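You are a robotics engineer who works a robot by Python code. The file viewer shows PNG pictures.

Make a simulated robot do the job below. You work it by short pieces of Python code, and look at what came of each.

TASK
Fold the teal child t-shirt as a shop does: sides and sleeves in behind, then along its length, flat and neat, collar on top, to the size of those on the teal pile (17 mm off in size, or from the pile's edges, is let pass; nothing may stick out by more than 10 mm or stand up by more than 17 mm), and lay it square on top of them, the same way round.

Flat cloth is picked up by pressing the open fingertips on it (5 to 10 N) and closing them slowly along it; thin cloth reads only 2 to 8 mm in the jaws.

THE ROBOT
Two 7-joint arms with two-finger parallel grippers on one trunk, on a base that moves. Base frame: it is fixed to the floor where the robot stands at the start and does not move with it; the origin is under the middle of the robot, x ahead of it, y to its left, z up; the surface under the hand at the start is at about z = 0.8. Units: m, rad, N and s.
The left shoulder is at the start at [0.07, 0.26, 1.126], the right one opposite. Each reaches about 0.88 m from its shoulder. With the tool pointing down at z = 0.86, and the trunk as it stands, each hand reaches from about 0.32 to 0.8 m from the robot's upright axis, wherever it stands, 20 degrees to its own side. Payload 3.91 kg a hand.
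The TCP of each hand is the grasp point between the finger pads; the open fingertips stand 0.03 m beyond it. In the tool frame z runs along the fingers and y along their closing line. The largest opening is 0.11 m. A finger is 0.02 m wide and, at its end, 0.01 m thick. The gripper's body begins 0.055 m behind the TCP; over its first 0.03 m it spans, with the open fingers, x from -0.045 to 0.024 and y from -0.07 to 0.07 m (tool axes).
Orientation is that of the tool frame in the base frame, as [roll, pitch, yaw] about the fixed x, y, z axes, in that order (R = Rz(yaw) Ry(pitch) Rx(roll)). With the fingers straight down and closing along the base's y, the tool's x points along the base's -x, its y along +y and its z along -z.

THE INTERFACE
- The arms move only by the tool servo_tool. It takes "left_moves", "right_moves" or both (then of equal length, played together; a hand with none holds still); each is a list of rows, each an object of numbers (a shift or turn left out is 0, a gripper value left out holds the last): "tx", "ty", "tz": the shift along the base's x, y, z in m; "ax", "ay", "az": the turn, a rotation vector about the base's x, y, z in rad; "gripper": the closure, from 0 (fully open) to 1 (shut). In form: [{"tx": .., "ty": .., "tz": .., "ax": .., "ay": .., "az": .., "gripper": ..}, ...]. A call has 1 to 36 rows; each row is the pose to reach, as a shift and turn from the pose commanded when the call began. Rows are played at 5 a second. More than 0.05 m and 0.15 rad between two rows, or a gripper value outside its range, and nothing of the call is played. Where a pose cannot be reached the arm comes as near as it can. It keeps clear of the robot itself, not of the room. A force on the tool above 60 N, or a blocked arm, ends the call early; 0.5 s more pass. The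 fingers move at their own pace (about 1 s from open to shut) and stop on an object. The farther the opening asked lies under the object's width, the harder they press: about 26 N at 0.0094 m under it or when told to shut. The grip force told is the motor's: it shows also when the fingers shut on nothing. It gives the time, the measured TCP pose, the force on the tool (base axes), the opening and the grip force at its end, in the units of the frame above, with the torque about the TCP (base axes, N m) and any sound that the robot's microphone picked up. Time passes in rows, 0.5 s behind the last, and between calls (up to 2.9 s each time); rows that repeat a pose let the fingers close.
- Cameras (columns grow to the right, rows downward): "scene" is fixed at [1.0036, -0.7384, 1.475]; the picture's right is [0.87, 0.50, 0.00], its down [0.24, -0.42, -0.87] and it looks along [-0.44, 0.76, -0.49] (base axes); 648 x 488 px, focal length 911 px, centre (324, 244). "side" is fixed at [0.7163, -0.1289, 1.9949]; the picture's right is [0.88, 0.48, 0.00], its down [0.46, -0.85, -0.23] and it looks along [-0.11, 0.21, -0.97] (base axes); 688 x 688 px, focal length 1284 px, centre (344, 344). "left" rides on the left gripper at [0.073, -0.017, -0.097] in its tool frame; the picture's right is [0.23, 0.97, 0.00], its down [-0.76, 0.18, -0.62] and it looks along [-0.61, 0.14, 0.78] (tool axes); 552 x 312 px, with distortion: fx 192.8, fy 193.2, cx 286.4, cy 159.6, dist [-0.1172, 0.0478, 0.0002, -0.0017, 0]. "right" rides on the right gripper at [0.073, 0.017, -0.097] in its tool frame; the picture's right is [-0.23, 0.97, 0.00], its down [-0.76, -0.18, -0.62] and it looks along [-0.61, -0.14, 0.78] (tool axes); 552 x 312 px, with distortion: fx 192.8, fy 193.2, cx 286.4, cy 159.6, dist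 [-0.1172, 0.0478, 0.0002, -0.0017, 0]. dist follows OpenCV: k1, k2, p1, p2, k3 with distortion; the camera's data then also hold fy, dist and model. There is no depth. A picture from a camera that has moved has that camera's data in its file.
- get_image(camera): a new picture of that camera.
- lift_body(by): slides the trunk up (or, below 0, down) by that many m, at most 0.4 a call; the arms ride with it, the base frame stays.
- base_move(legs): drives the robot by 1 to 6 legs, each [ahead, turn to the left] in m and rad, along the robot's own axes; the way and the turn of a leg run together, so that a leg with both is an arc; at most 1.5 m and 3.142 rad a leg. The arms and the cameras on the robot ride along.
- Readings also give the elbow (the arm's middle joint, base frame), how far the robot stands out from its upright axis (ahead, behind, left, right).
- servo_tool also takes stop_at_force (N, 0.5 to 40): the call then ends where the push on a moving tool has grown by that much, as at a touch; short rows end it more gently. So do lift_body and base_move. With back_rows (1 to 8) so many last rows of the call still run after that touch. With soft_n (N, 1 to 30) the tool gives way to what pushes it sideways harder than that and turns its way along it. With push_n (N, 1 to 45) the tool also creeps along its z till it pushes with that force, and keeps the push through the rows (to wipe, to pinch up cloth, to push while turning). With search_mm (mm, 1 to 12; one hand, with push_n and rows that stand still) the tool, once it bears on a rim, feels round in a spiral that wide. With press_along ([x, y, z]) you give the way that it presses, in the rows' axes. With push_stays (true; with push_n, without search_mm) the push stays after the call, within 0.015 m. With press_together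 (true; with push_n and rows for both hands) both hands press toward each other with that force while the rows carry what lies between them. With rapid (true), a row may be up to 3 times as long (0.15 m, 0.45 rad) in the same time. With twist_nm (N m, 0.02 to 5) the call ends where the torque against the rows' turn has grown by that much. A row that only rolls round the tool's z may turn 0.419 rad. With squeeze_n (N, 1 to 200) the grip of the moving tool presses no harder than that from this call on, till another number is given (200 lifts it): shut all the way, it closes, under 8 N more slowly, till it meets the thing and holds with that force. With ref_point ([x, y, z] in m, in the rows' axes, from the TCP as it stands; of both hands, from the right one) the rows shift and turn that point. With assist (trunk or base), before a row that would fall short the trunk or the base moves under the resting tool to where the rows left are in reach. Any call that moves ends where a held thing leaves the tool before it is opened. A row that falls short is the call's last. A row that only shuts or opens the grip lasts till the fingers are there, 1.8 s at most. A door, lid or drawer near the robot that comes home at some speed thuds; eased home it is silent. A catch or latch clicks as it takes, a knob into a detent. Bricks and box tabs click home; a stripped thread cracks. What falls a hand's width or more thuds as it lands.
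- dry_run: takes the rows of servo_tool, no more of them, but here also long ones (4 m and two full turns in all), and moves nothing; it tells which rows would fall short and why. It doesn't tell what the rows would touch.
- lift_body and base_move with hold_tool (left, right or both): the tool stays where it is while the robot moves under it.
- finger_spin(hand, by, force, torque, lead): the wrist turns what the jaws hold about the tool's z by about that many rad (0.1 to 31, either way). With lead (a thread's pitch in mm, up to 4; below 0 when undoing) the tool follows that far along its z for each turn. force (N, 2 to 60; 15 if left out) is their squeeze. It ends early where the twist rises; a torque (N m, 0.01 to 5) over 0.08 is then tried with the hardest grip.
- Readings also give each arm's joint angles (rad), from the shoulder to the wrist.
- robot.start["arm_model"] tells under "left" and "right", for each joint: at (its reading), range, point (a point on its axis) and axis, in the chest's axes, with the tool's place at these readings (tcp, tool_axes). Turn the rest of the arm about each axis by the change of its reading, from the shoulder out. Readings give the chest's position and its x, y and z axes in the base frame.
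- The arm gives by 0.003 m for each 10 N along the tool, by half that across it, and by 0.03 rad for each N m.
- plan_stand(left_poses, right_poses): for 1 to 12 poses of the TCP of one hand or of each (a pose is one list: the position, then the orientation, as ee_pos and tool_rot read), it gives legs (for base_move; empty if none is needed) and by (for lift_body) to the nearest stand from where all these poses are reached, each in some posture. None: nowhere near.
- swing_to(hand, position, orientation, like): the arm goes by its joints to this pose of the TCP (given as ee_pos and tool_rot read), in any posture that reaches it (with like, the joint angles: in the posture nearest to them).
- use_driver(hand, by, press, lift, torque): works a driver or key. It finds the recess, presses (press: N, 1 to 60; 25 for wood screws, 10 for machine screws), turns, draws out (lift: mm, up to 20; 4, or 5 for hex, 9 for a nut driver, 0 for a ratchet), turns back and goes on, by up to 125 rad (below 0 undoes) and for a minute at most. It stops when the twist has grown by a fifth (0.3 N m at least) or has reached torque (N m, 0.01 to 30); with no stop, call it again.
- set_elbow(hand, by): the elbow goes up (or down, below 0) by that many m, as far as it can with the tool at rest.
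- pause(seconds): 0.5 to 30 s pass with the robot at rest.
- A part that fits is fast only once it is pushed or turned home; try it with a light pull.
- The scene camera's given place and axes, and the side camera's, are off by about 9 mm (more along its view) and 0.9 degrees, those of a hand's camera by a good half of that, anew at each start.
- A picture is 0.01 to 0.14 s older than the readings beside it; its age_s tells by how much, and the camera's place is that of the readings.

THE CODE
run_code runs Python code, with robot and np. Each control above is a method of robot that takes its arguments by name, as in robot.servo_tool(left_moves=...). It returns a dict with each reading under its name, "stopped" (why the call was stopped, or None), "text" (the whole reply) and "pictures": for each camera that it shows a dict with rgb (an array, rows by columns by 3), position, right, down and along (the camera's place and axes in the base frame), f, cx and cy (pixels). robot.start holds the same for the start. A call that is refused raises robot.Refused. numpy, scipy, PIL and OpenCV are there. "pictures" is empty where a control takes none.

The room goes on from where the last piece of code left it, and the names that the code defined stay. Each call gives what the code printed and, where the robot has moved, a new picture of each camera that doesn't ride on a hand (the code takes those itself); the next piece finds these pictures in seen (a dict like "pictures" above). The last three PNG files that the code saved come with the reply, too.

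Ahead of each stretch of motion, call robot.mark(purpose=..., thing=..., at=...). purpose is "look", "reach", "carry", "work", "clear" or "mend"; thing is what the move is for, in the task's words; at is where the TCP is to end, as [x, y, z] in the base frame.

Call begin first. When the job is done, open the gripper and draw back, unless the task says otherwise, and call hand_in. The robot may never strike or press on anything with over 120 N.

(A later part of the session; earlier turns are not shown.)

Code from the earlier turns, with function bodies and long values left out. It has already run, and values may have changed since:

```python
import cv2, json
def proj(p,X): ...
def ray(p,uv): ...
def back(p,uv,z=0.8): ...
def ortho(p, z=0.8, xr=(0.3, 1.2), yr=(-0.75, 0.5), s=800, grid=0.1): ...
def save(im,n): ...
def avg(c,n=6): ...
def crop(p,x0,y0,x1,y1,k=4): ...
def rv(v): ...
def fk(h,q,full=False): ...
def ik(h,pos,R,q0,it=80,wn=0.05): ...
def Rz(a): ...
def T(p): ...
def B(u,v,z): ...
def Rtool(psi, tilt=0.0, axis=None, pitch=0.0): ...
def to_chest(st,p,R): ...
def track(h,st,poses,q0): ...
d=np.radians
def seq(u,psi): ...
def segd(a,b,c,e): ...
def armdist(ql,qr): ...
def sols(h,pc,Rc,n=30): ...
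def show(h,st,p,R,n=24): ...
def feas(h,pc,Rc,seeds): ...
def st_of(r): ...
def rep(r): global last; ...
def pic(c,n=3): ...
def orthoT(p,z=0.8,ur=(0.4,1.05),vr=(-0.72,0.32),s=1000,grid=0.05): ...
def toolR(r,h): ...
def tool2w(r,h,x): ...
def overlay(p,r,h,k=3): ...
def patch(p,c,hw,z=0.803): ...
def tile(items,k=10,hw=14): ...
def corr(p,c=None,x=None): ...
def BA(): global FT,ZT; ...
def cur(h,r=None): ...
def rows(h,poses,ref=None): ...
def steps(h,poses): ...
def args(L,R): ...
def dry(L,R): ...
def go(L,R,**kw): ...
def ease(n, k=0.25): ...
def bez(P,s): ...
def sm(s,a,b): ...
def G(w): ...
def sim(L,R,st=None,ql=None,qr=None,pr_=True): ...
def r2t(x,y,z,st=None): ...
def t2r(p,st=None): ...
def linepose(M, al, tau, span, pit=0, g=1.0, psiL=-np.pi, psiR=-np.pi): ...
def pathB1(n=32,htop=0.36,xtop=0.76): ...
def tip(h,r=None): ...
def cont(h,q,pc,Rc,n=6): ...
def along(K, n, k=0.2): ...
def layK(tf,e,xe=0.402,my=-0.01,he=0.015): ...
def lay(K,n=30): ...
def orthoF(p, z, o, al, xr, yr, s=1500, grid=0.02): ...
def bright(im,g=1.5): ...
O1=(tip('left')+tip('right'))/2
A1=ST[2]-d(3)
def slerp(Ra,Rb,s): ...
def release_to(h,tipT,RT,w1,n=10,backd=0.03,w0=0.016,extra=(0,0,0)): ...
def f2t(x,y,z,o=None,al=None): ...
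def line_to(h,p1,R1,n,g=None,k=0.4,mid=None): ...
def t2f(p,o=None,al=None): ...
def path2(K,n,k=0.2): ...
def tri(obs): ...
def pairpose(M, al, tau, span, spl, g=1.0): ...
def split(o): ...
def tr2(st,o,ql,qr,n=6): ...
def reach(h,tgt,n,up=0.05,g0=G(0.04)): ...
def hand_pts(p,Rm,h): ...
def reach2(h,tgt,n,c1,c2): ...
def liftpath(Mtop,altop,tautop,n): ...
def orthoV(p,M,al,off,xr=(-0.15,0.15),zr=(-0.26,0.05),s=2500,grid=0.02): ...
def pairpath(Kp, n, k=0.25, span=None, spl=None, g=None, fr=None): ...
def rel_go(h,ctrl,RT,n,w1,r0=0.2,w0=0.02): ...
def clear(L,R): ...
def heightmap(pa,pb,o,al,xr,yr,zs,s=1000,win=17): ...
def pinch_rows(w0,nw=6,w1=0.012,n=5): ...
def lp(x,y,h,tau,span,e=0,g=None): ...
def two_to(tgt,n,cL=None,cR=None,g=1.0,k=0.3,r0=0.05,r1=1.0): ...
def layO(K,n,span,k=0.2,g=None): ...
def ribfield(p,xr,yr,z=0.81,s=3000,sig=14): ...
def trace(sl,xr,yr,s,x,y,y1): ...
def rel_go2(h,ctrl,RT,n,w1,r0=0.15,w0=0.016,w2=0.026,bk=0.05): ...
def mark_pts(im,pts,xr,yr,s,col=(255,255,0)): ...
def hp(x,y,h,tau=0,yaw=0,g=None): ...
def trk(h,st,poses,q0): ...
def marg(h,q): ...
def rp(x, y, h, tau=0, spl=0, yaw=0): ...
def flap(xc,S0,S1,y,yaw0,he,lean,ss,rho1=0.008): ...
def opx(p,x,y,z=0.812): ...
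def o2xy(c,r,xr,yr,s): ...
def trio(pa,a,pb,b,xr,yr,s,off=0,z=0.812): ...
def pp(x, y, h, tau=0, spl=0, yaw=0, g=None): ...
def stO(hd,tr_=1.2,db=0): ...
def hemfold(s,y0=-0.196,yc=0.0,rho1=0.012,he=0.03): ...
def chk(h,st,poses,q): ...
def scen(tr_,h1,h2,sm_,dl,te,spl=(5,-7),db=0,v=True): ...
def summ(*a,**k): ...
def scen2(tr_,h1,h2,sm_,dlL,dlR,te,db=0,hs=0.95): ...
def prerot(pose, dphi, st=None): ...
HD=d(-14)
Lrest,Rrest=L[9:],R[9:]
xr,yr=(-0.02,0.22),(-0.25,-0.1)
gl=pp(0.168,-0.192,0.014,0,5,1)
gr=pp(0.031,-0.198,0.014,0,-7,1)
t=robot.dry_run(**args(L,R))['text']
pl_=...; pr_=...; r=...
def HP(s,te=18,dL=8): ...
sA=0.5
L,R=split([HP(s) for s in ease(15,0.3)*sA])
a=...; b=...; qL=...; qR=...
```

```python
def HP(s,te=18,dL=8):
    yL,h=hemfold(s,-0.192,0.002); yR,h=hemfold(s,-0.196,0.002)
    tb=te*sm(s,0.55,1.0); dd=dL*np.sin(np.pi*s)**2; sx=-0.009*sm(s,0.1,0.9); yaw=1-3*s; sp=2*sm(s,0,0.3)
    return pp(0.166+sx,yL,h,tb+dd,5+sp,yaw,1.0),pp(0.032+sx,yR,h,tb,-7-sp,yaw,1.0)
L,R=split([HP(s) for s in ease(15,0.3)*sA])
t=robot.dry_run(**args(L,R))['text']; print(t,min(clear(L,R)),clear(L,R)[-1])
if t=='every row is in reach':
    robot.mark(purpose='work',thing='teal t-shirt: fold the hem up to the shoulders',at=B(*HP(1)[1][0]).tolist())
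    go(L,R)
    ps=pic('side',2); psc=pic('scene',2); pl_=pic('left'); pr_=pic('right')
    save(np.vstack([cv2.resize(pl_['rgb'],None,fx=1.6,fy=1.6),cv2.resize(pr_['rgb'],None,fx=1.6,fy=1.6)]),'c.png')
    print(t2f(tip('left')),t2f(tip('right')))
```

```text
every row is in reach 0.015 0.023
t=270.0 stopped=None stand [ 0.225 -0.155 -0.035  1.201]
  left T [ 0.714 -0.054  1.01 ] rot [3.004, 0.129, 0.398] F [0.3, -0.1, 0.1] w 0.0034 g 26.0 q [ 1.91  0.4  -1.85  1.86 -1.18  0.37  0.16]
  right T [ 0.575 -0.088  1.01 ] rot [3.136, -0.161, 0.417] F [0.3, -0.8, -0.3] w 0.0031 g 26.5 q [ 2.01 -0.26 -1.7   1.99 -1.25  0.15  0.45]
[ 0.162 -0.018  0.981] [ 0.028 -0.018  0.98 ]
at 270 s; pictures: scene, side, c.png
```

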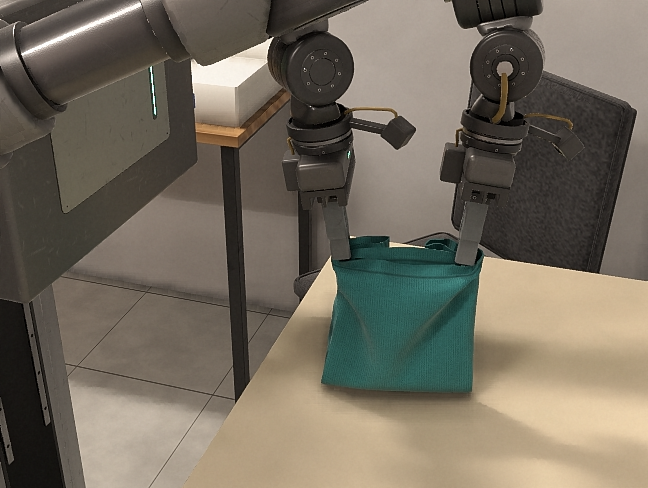

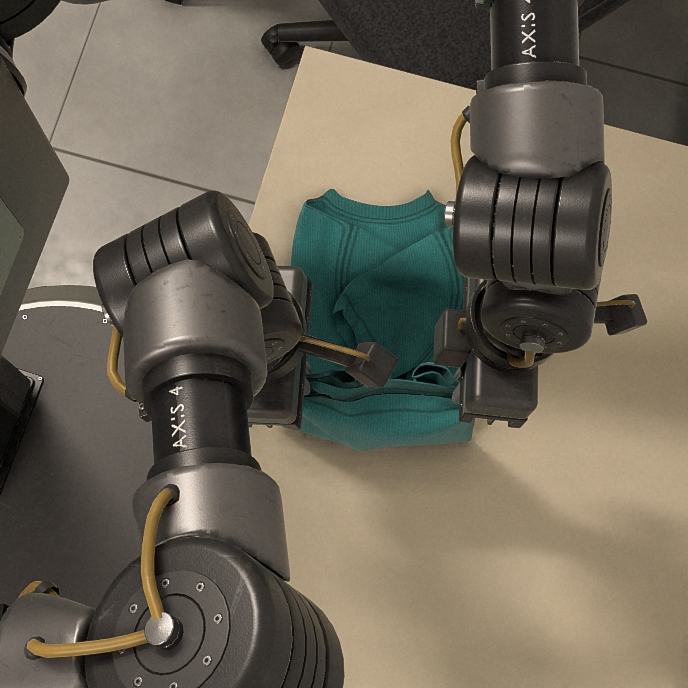

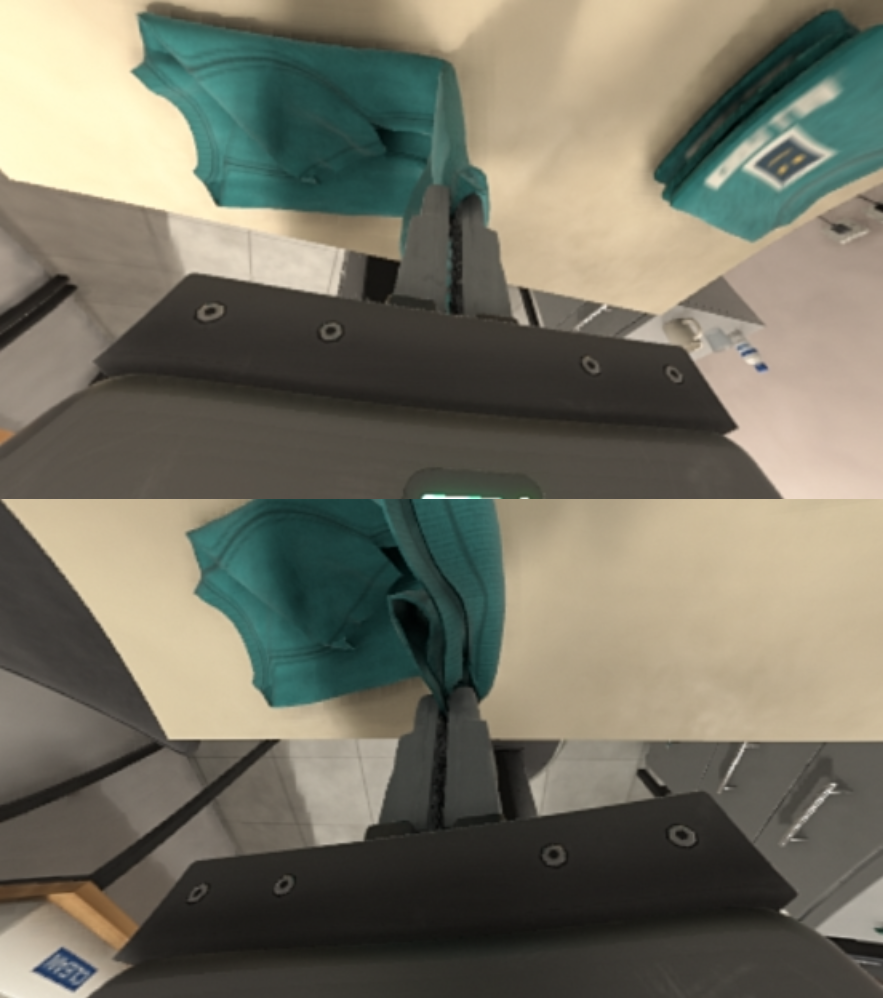

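```python
r=robot.base_move(legs=[[0.0,float(d(22))]],hold_tool='both'); rep(r)
print(t2f(tip('left')),t2f(tip('right')),r['text'][:300])
for s1 in (0.7,0.75,0.8):
    L,R=split([HP(s) for s in sA+(s1-sA)*ease(8,0.35)])
    print(s1,robot.dry_run(**args(L,R))['text'])
```

```text
t=274.1 stopped=None stand [ 0.223 -0.157  0.345  1.201]
  left T [ 0.714 -0.056  1.01 ] rot [3.002, 0.127, 0.398] F [0.3, -0.2, 0.2] w 0.0031 g 25.8 q [ 1.91 -0.14 -1.89  1.35 -1.15  0.56 -0.16]
  right T [ 0.575 -0.09   1.01 ] rot [3.138, -0.162, 0.417] F [0.4, -0.5, 0.0] w 0.0031 g 26.4 q [ 2.01  0.04 -1.74  2.36 -1.28  0.11  0.88]
[ 0.162 -0.019  0.98 ] [ 0.028 -0.02   0.981] clock: 274.1
left_ee_pos: [0.7096, 0.0977, 1.0098]
left_tool_rot: [3.002, 0.127, 0.398]
left_ft_force: [0.3, -0.2, 0.2]
left_torque: [0.08, 0.07, 0.02]
left_width: 0.0031
left_grip_force: 25.8
left_joint angles: [1.913, -0.145, -1.892, 1.351, -1.154, 0.562, -0.162]
left_elbow: [0.515, 0.269, 1.316]

0.7 every row is in reach
0.75 every row is in reach
0.8 right hand would fall short: row 8 (row 8: joint 2, 5 at its end (1 is at the shoulder); short by 0.008 m and 0.017 rad; no clear posture reaches the last pose from here; it does with the tool turned by [0.227, 0.105, 0.035] rad about the base axes; with assist the robot looks for a place from which the rows are in reach)
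at 274 s; pictures: scene, side
```

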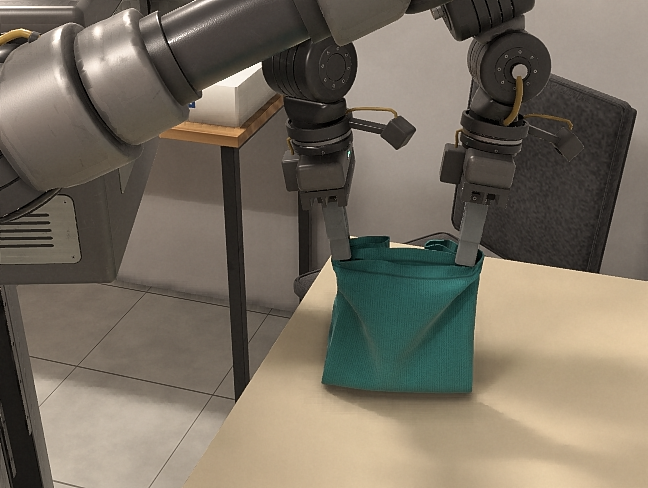

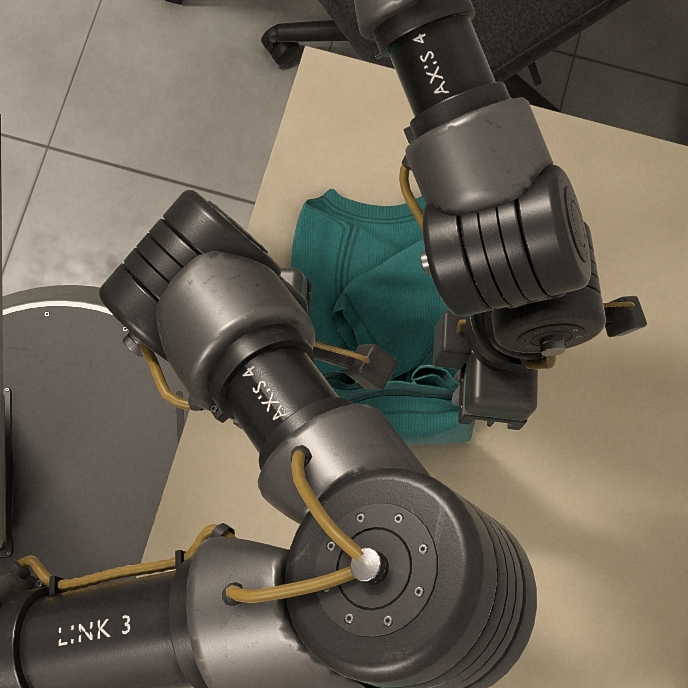

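```python
sB=0.73
L,R=split([HP(s,te=22) for s in sA+(sB-sA)*ease(8,0.35)])
t=robot.dry_run(**args(L,R))['text']; print(t)
if t=='every row is in reach':
    go(L,R)
    r=robot.base_move(legs=[[0.0,float(d(17))]],hold_tool='both'); rep(r)
    print(t2f(tip('left')),t2f(tip('right')))
    psc=pic('scene',2); pl_=pic('left'); pr_=pic('right')
    save(np.vstack([cv2.resize(pl_['rgb'],None,fx=1.6,fy=1.6),cv2.resize(pr_['rgb'],None,fx=1.6,fy=1.6)]),'c.png')
    for te in (22,28):
        L,R=split([HP(s,te=te) for s in sB+(1-sB)*ease(10,0.35)])
        print(te,robot.dry_run(**args(L,R))['text'])
```

```text
every row is in reach
t=276.2 stopped=None stand [ 0.223 -0.157  0.345  1.201]
  left T [0.686 0.058 0.977] rot [2.923, 0.122, 0.373] F [0.1, -0.4, 0.3] w 0.0031 g 25.7 q [ 1.84  0.19 -1.91  1.62 -1.09  0.44 -0.26]
  right T [0.546 0.029 0.977] rot [3.009, -0.159, 0.422] F [0.7, 0.0, 0.1] w 0.0031 g 26.1 q [ 2.   -0.35 -1.84  1.86 -1.27  0.25  0.74]
t=279.9 stopped=None stand [ 0.227 -0.161  0.642  1.2  ]
  left T [0.685 0.059 0.976] rot [2.927, 0.122, 0.379] F [0.1, 0.1, 0.0] w 0.0031 g 26.0 q [ 1.85 -0.26 -1.98  1.18 -1.09  0.65 -0.52]
  right T [0.546 0.031 0.977] rot [3.007, -0.152, 0.428] F [0.6, -0.1, 0.2] w 0.0031 g 26.0 q [ 1.98 -0.08 -1.87  2.14 -1.28  0.21  1.04]
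[0.158 0.097 0.947] [0.024 0.1   0.947]
22 every row is in reach
28 right hand would fall short: row 7, 8, 9, 10 (row 7: joint 2, 5 at its end (1 is at the shoulder); short by 0.015 m and 0.035 rad; no clear posture reaches the last pose from here; it does with the tool turned by [0.471, 0.227, 0.07] rad about the base axes; with assist the robot looks for a place from which the rows are in reach)
at 280 s; pictures: scene, side, c.png
```

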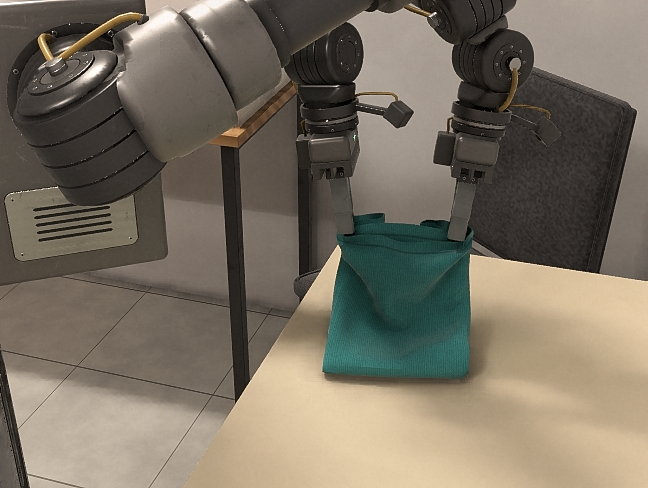

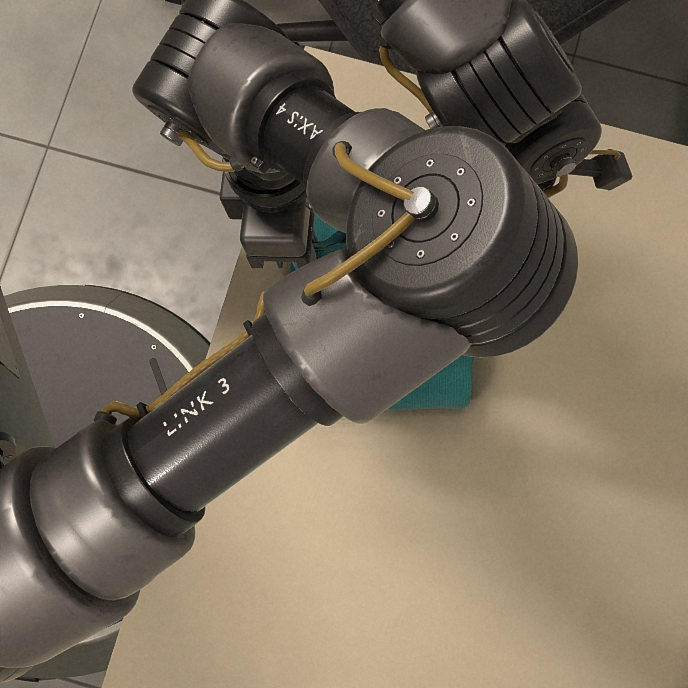

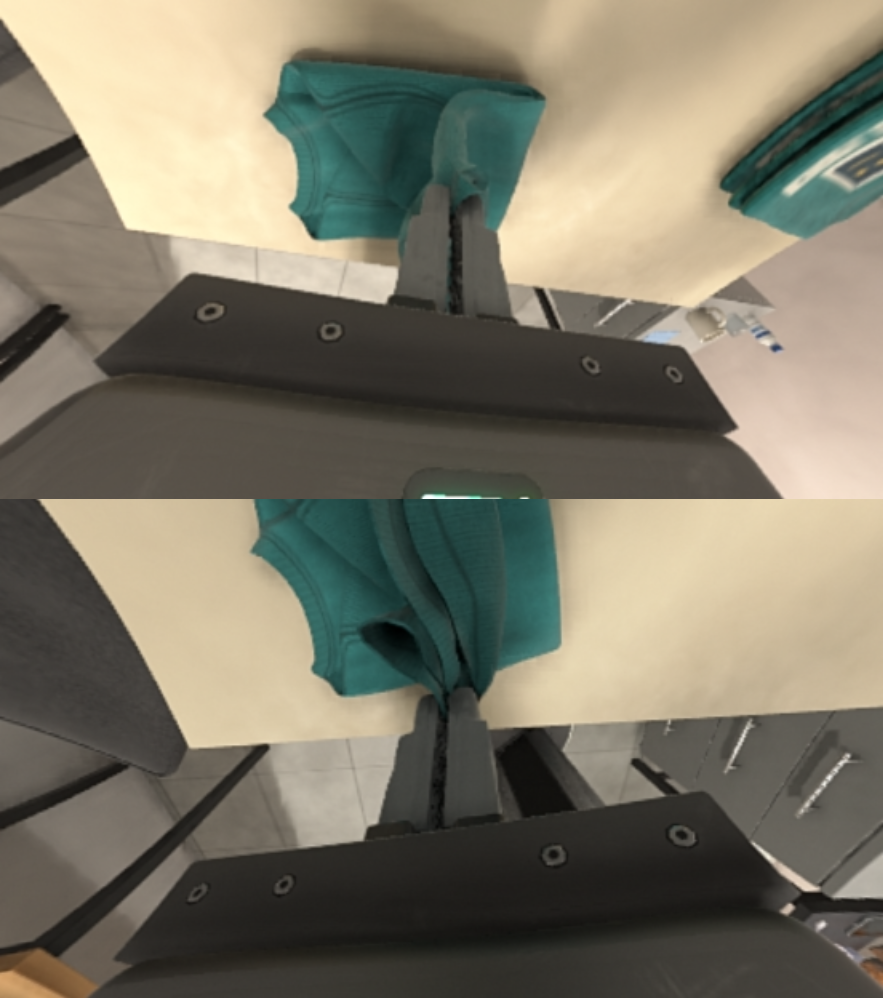

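```python
ps=pic('side',4); psc=pic('scene',4); pl_=pic('left',4); pr_=pic('right',4)
xr,yr=(-0.03,0.21),(-0.04,0.24)
save(np.vstack([np.hstack([bright(orthoF(p,0.808,O1,A1,xr,yr,s=2200,grid=0.02),1.5) for p in pp_]) for pp_ in ((pl_,pr_),(ps,psc))]),'a.png')
for n_,obs in (('fold far',[(psc,(468,377)),(pl_,(340,61))]),('fold near',[(psc,(323,374)),(pr_,(351,93))]),('far collar tip',[(pl_,(165,72)),(pr_,(157,32))]),('near sh',[(pl_,(195,149)),(pr_,(212,122))])):
    X,e=tri([(p,np.array([uv],float)) for p,uv in obs]); print(n_,t2f(X),e)
```

```text
fold far [ 0.177 -0.003  0.811] [array([[-1.2, -0.4]]), array([[ 0.5, -1.1]])]
fold near [ 0.003 -0.009  0.807] [array([[-0.7, -0.2]]), array([[-0.1, -0.6]])]
far collar tip [0.134 0.215 0.812] [array([[ 0.3, -0.1]]), array([[-0.3,  0.1]])]
near sh [0.017 0.192 0.823] [array([[ 0.2, -0.1]]), array([[-0.3,  0.1]])]
at 280 s; pictures: a.png
```

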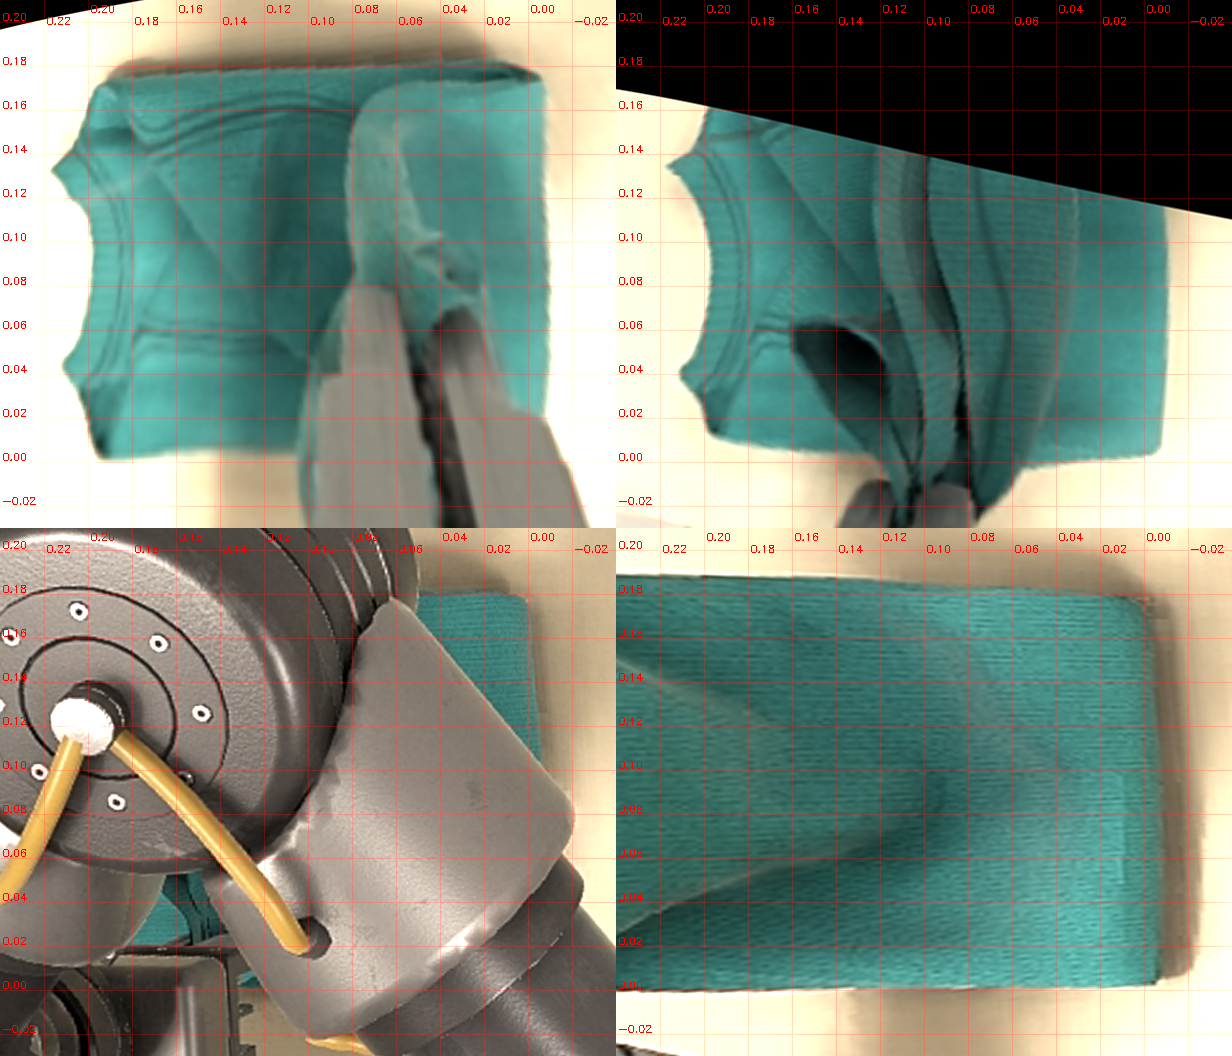

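```python
def HP2(s):
    a,b=HP(s,te=20); w=sm(s,sB,1); dv=f2t(0,1,0)-f2t(0,0,0)
    return (a[0]+dv*0.007*w,a[1],a[2]),(b[0]+dv*0.001*w,b[1],b[2])
L,R=split([HP2(s) for s in sB+(1-sB)*ease(10,0.35)])
print([np.round(t2f(p+Rm[:,2]*0.03),3) for p,Rm,g in (L[-1],R[-1])])
t=robot.dry_run(**args(L,R))['text']; print(t)
if t=='every row is in reach':
    go(L,R)
    ps=pic('side',2); psc=pic('scene',4); pl_=pic('left',4); pr_=pic('right',4)
    save(np.vstack([cv2.resize(bright(p['rgb'],1.3),None,fx=2,fy=2) for p in (pl_,pr_)]),'c.png')
    save(bright(crop(psc,290,200,510,400,5),1.3),'b.png')
```

```text
[array([0.157, 0.165, 0.831]), array([0.023, 0.163, 0.831])]
every row is in reach
t=282.4 stopped=None stand [ 0.227 -0.161  0.642  1.2  ]
  left T [0.67  0.129 0.859] rot [2.794, 0.112, 0.346] F [0.3, 0.0, 0.3] w 0.0031 g 25.5 q [ 1.62 -0.09 -2.08  1.15 -0.92  0.56 -0.7 ]
  right T [0.531 0.098 0.859] rot [2.793, -0.15, 0.436] F [0.1, 0.8, 0.1] w 0.0031 g 26.0 q [ 1.72 -0.41 -2.13  1.55 -1.31  0.3   0.76]
at 283 s; pictures: scene, side, c.png, b.png
```

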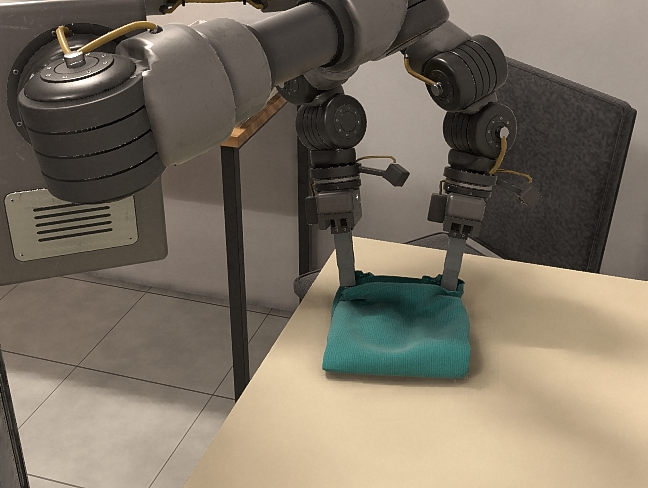

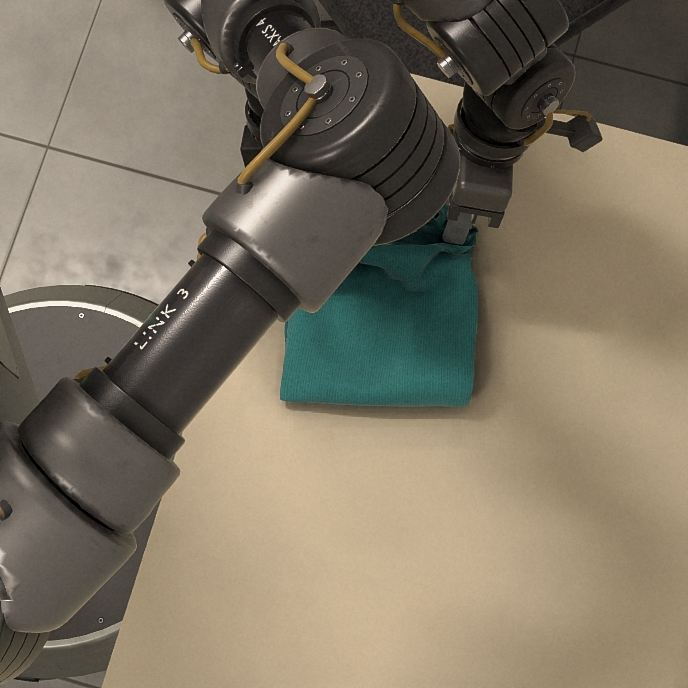

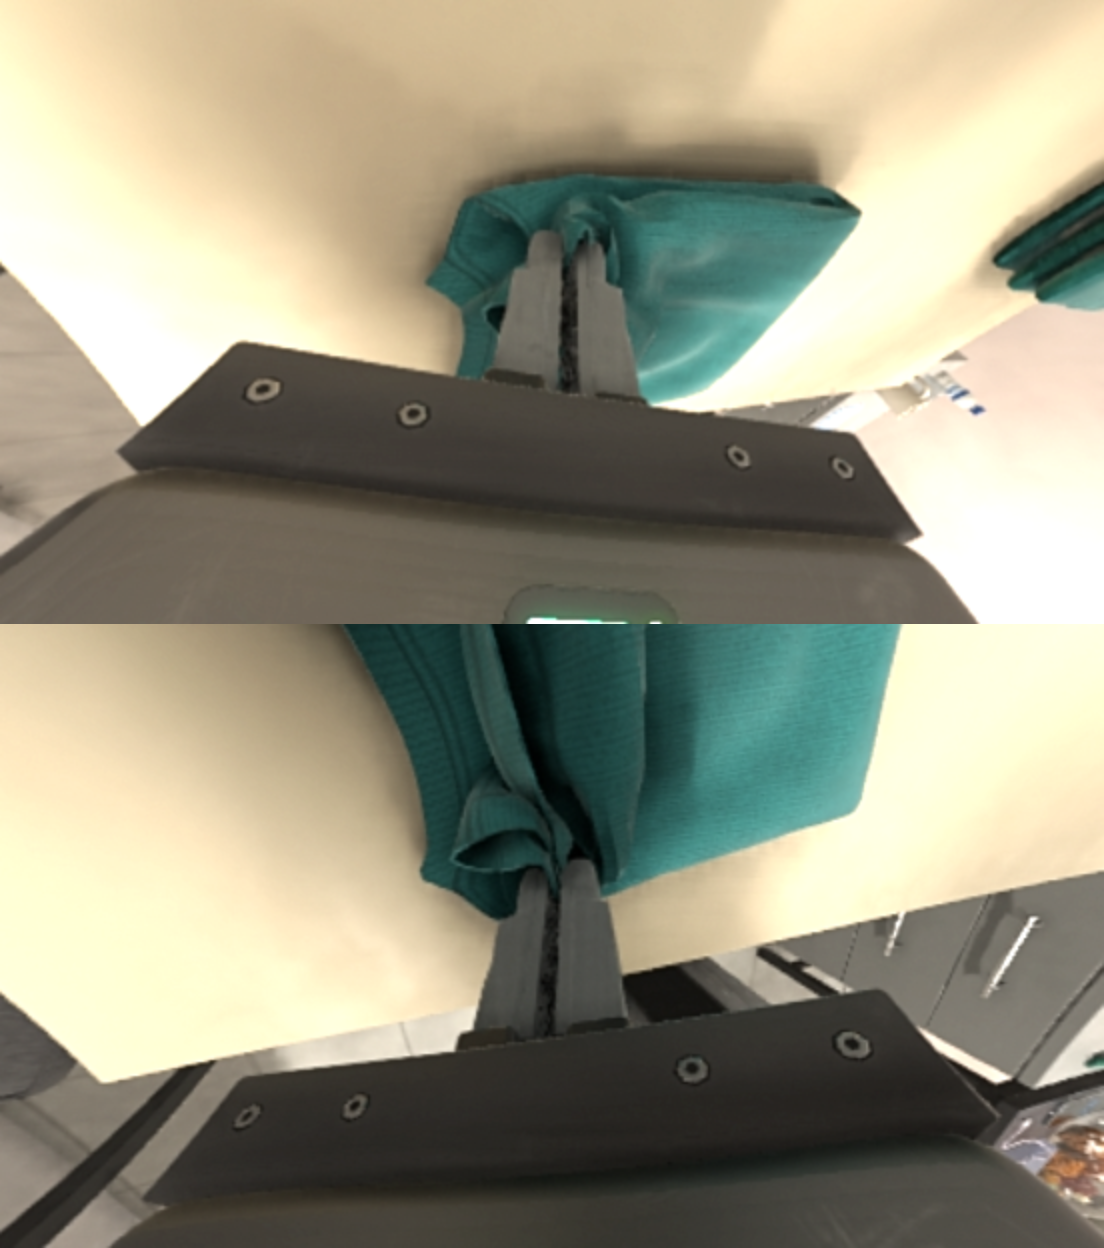

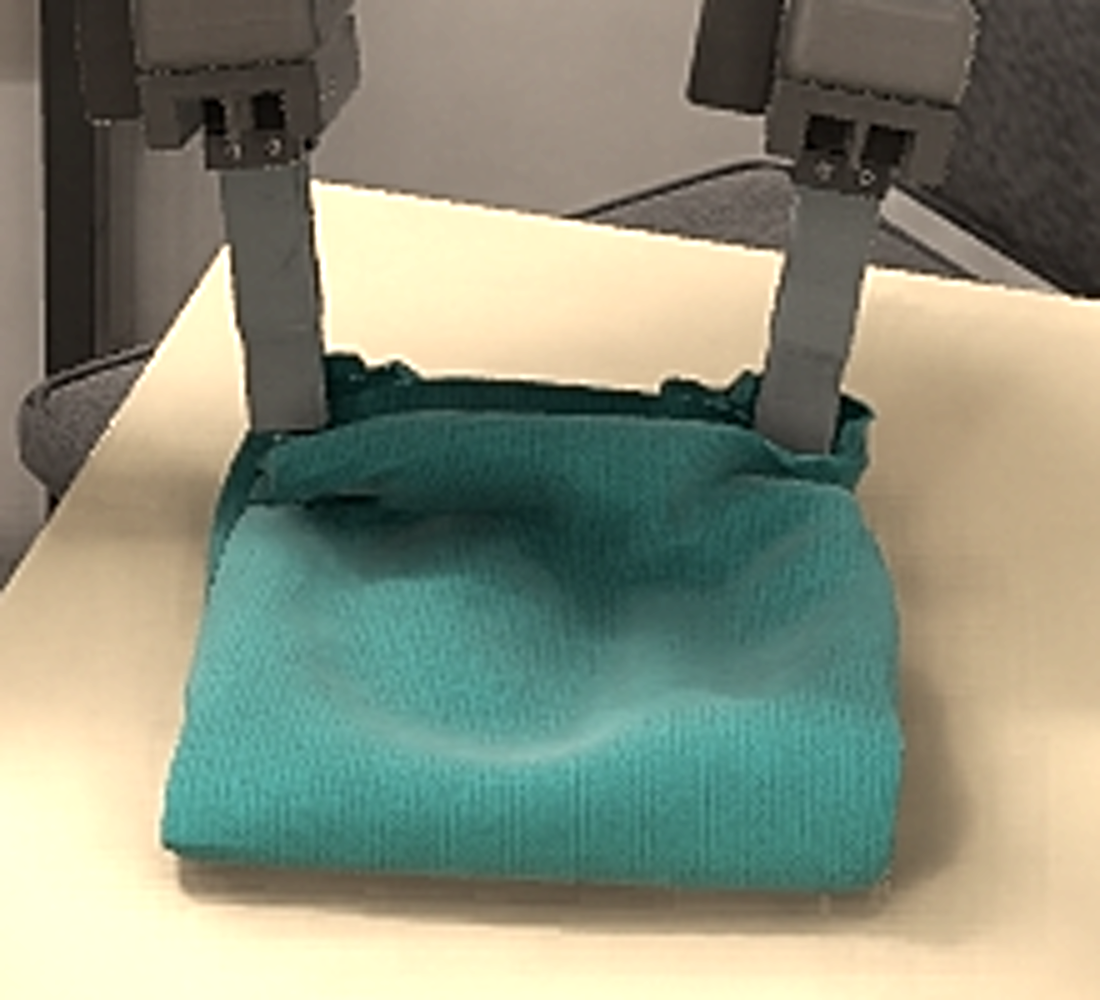

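```python
ps=pic('side',5)
xr,yr=(-0.03,0.21),(-0.04,0.24)
save(np.vstack([np.hstack([bright(orthoF(p,z,O1,A1,xr,yr,s=2200,grid=0.02),1.5) for p,z in pp_]) for pp_ in (((pl_,0.81),(pr_,0.81)),((ps,0.815),(psc,0.815)))]),'a.png')
print(t2f(tip('left')),t2f(tip('right')))
```

```text
[0.157 0.165 0.831] [0.022 0.163 0.831]
at 283 s; pictures: a.png
```

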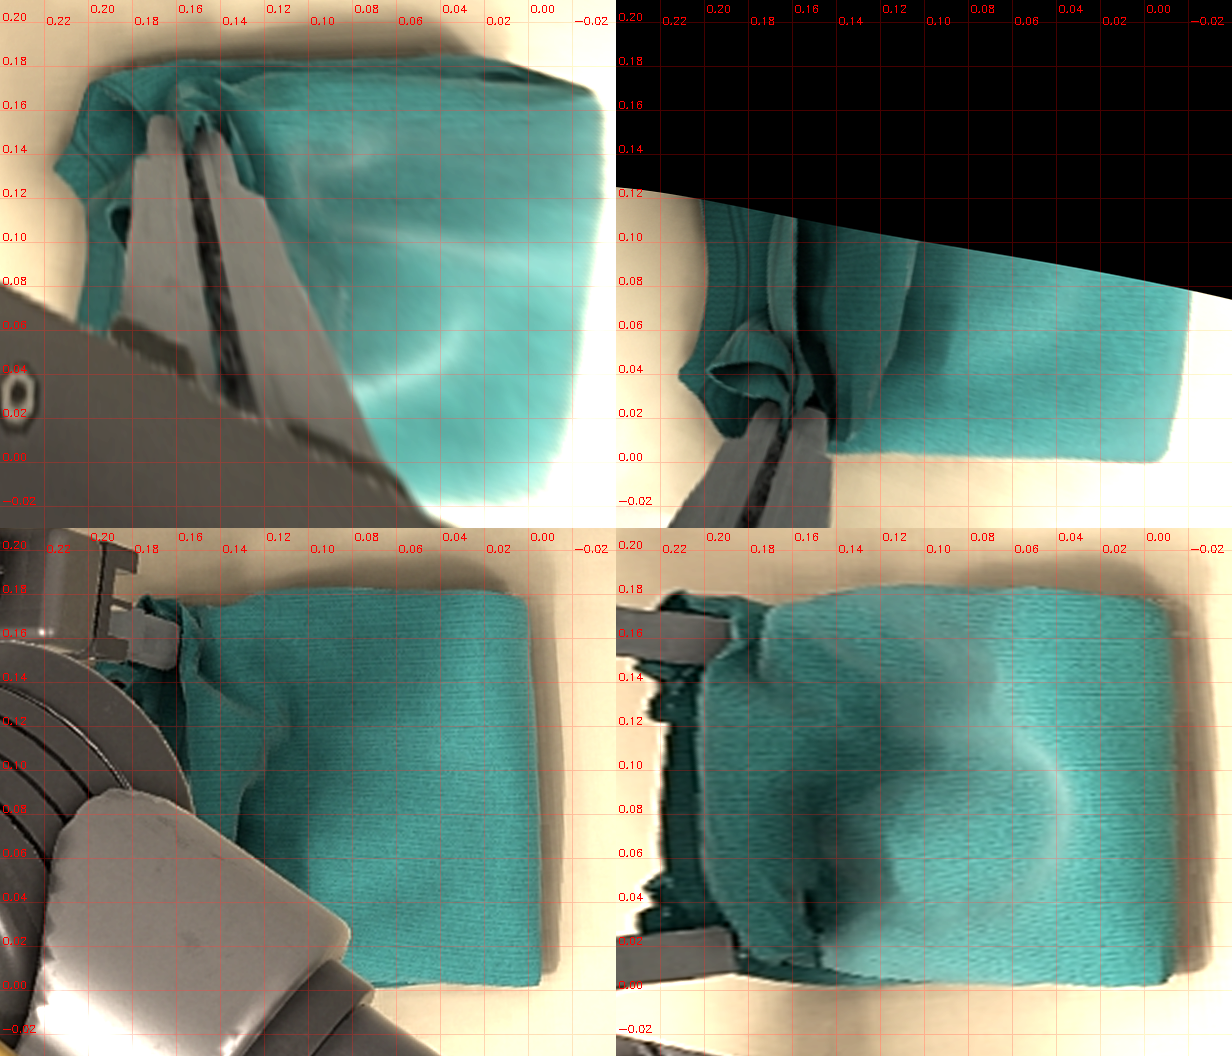

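```python
def relsweep(x,y0,spl,n=9):
    o=[]
    for s,w in zip(ease(n,0.3),[0.012,0.022,0.032]+[0.04]*(n-3)):
        y=y0+(w-0.003)/2+0.030*sm(s,0.25,1.0); o.append(pp(x,y,0.030-0.002*s,20-18*sm(s,0.0,1.0),spl,-2,G(w)))
    return o
L=relsweep(0.157,0.165,7); R=relsweep(0.023,0.163,-9)
t=robot.dry_run(**args(L,R))['text']; print(t,steps('left',L),min(clear(L,R)))
print([np.round(t2f(p+Rm[:,2]*0.03),3) for p,Rm,g in R])
```

```text
every row is in reach (np.float64(0.006748719893698726), 0.0679972501546755) 0.023
[array([0.023, 0.168, 0.831]), array([0.023, 0.173, 0.831]), array([0.023, 0.178, 0.83 ]), array([0.023, 0.186, 0.83 ]), array([0.023, 0.193, 0.83 ]), array([0.023, 0.202, 0.83 ]), array([0.023, 0.209, 0.829]), array([0.023, 0.211, 0.829]), array([0.023, 0.212, 0.829])]
at 283 s; pictures: scene, side
```

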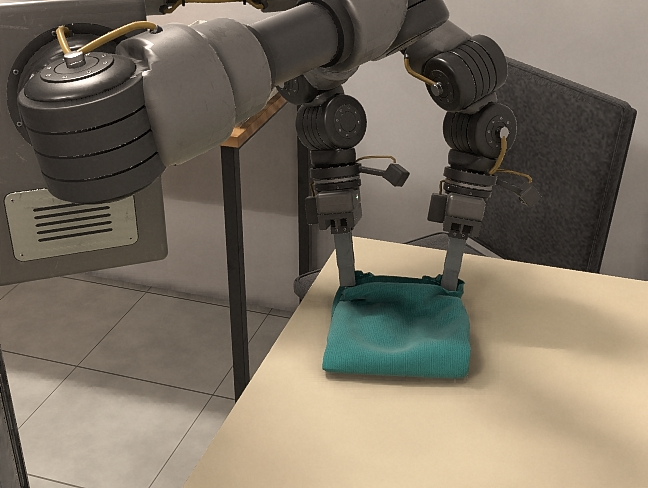

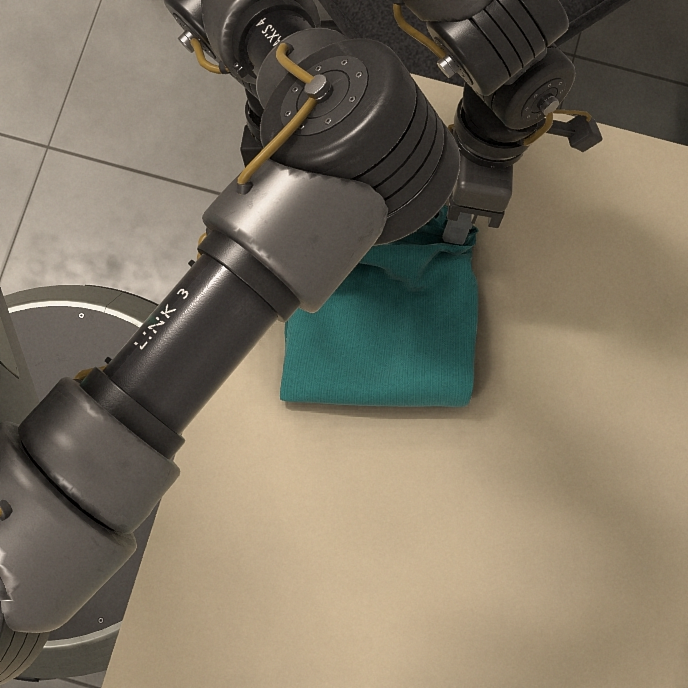

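```python
robot.mark(purpose='work',thing='teal t-shirt: let go and smooth the hem toward the shoulders',at=B(*R[-1][0]).tolist())
go(L,R)
ps=pic('side',4); psc=pic('scene',4); pl_=pic('left',4); pr_=pic('right',4)
save(np.vstack([cv2.resize(bright(p['rgb'],1.3),None,fx=2,fy=2) for p in (pl_,pr_)]),'c.png')
save(bright(crop(psc,290,200,510,400,5),1.3),'b.png')
save(np.vstack([np.hstack([bright(orthoF(p,z,O1,A1,xr,yr,s=2200,grid=0.02),1.5) for p,z in pp_]) for pp_ in (((pl_,0.815),(pr_,0.815)),((ps,0.815),(psc,0.815)))]),'a.png')
```

```text
t=284.6 stopped=None stand [ 0.227 -0.161  0.642  1.199]
  left T [0.662 0.168 0.859] rot [3.1, 0.126, 0.386] F [0.2, 0.0, 0.6] w 0.0398 g 0.1 q [ 1.69 -0.19 -2.2   1.13 -1.06  0.49 -0.67]
  right T [0.523 0.137 0.858] rot [3.1, -0.159, 0.4] F [0.1, -0.1, 0.0] w 0.0398 g 0.1 q [ 1.71 -0.31 -2.04  1.67 -1.2   0.01  0.85]
at 285 s; pictures: scene, side, c.png, b.png, a.png
```

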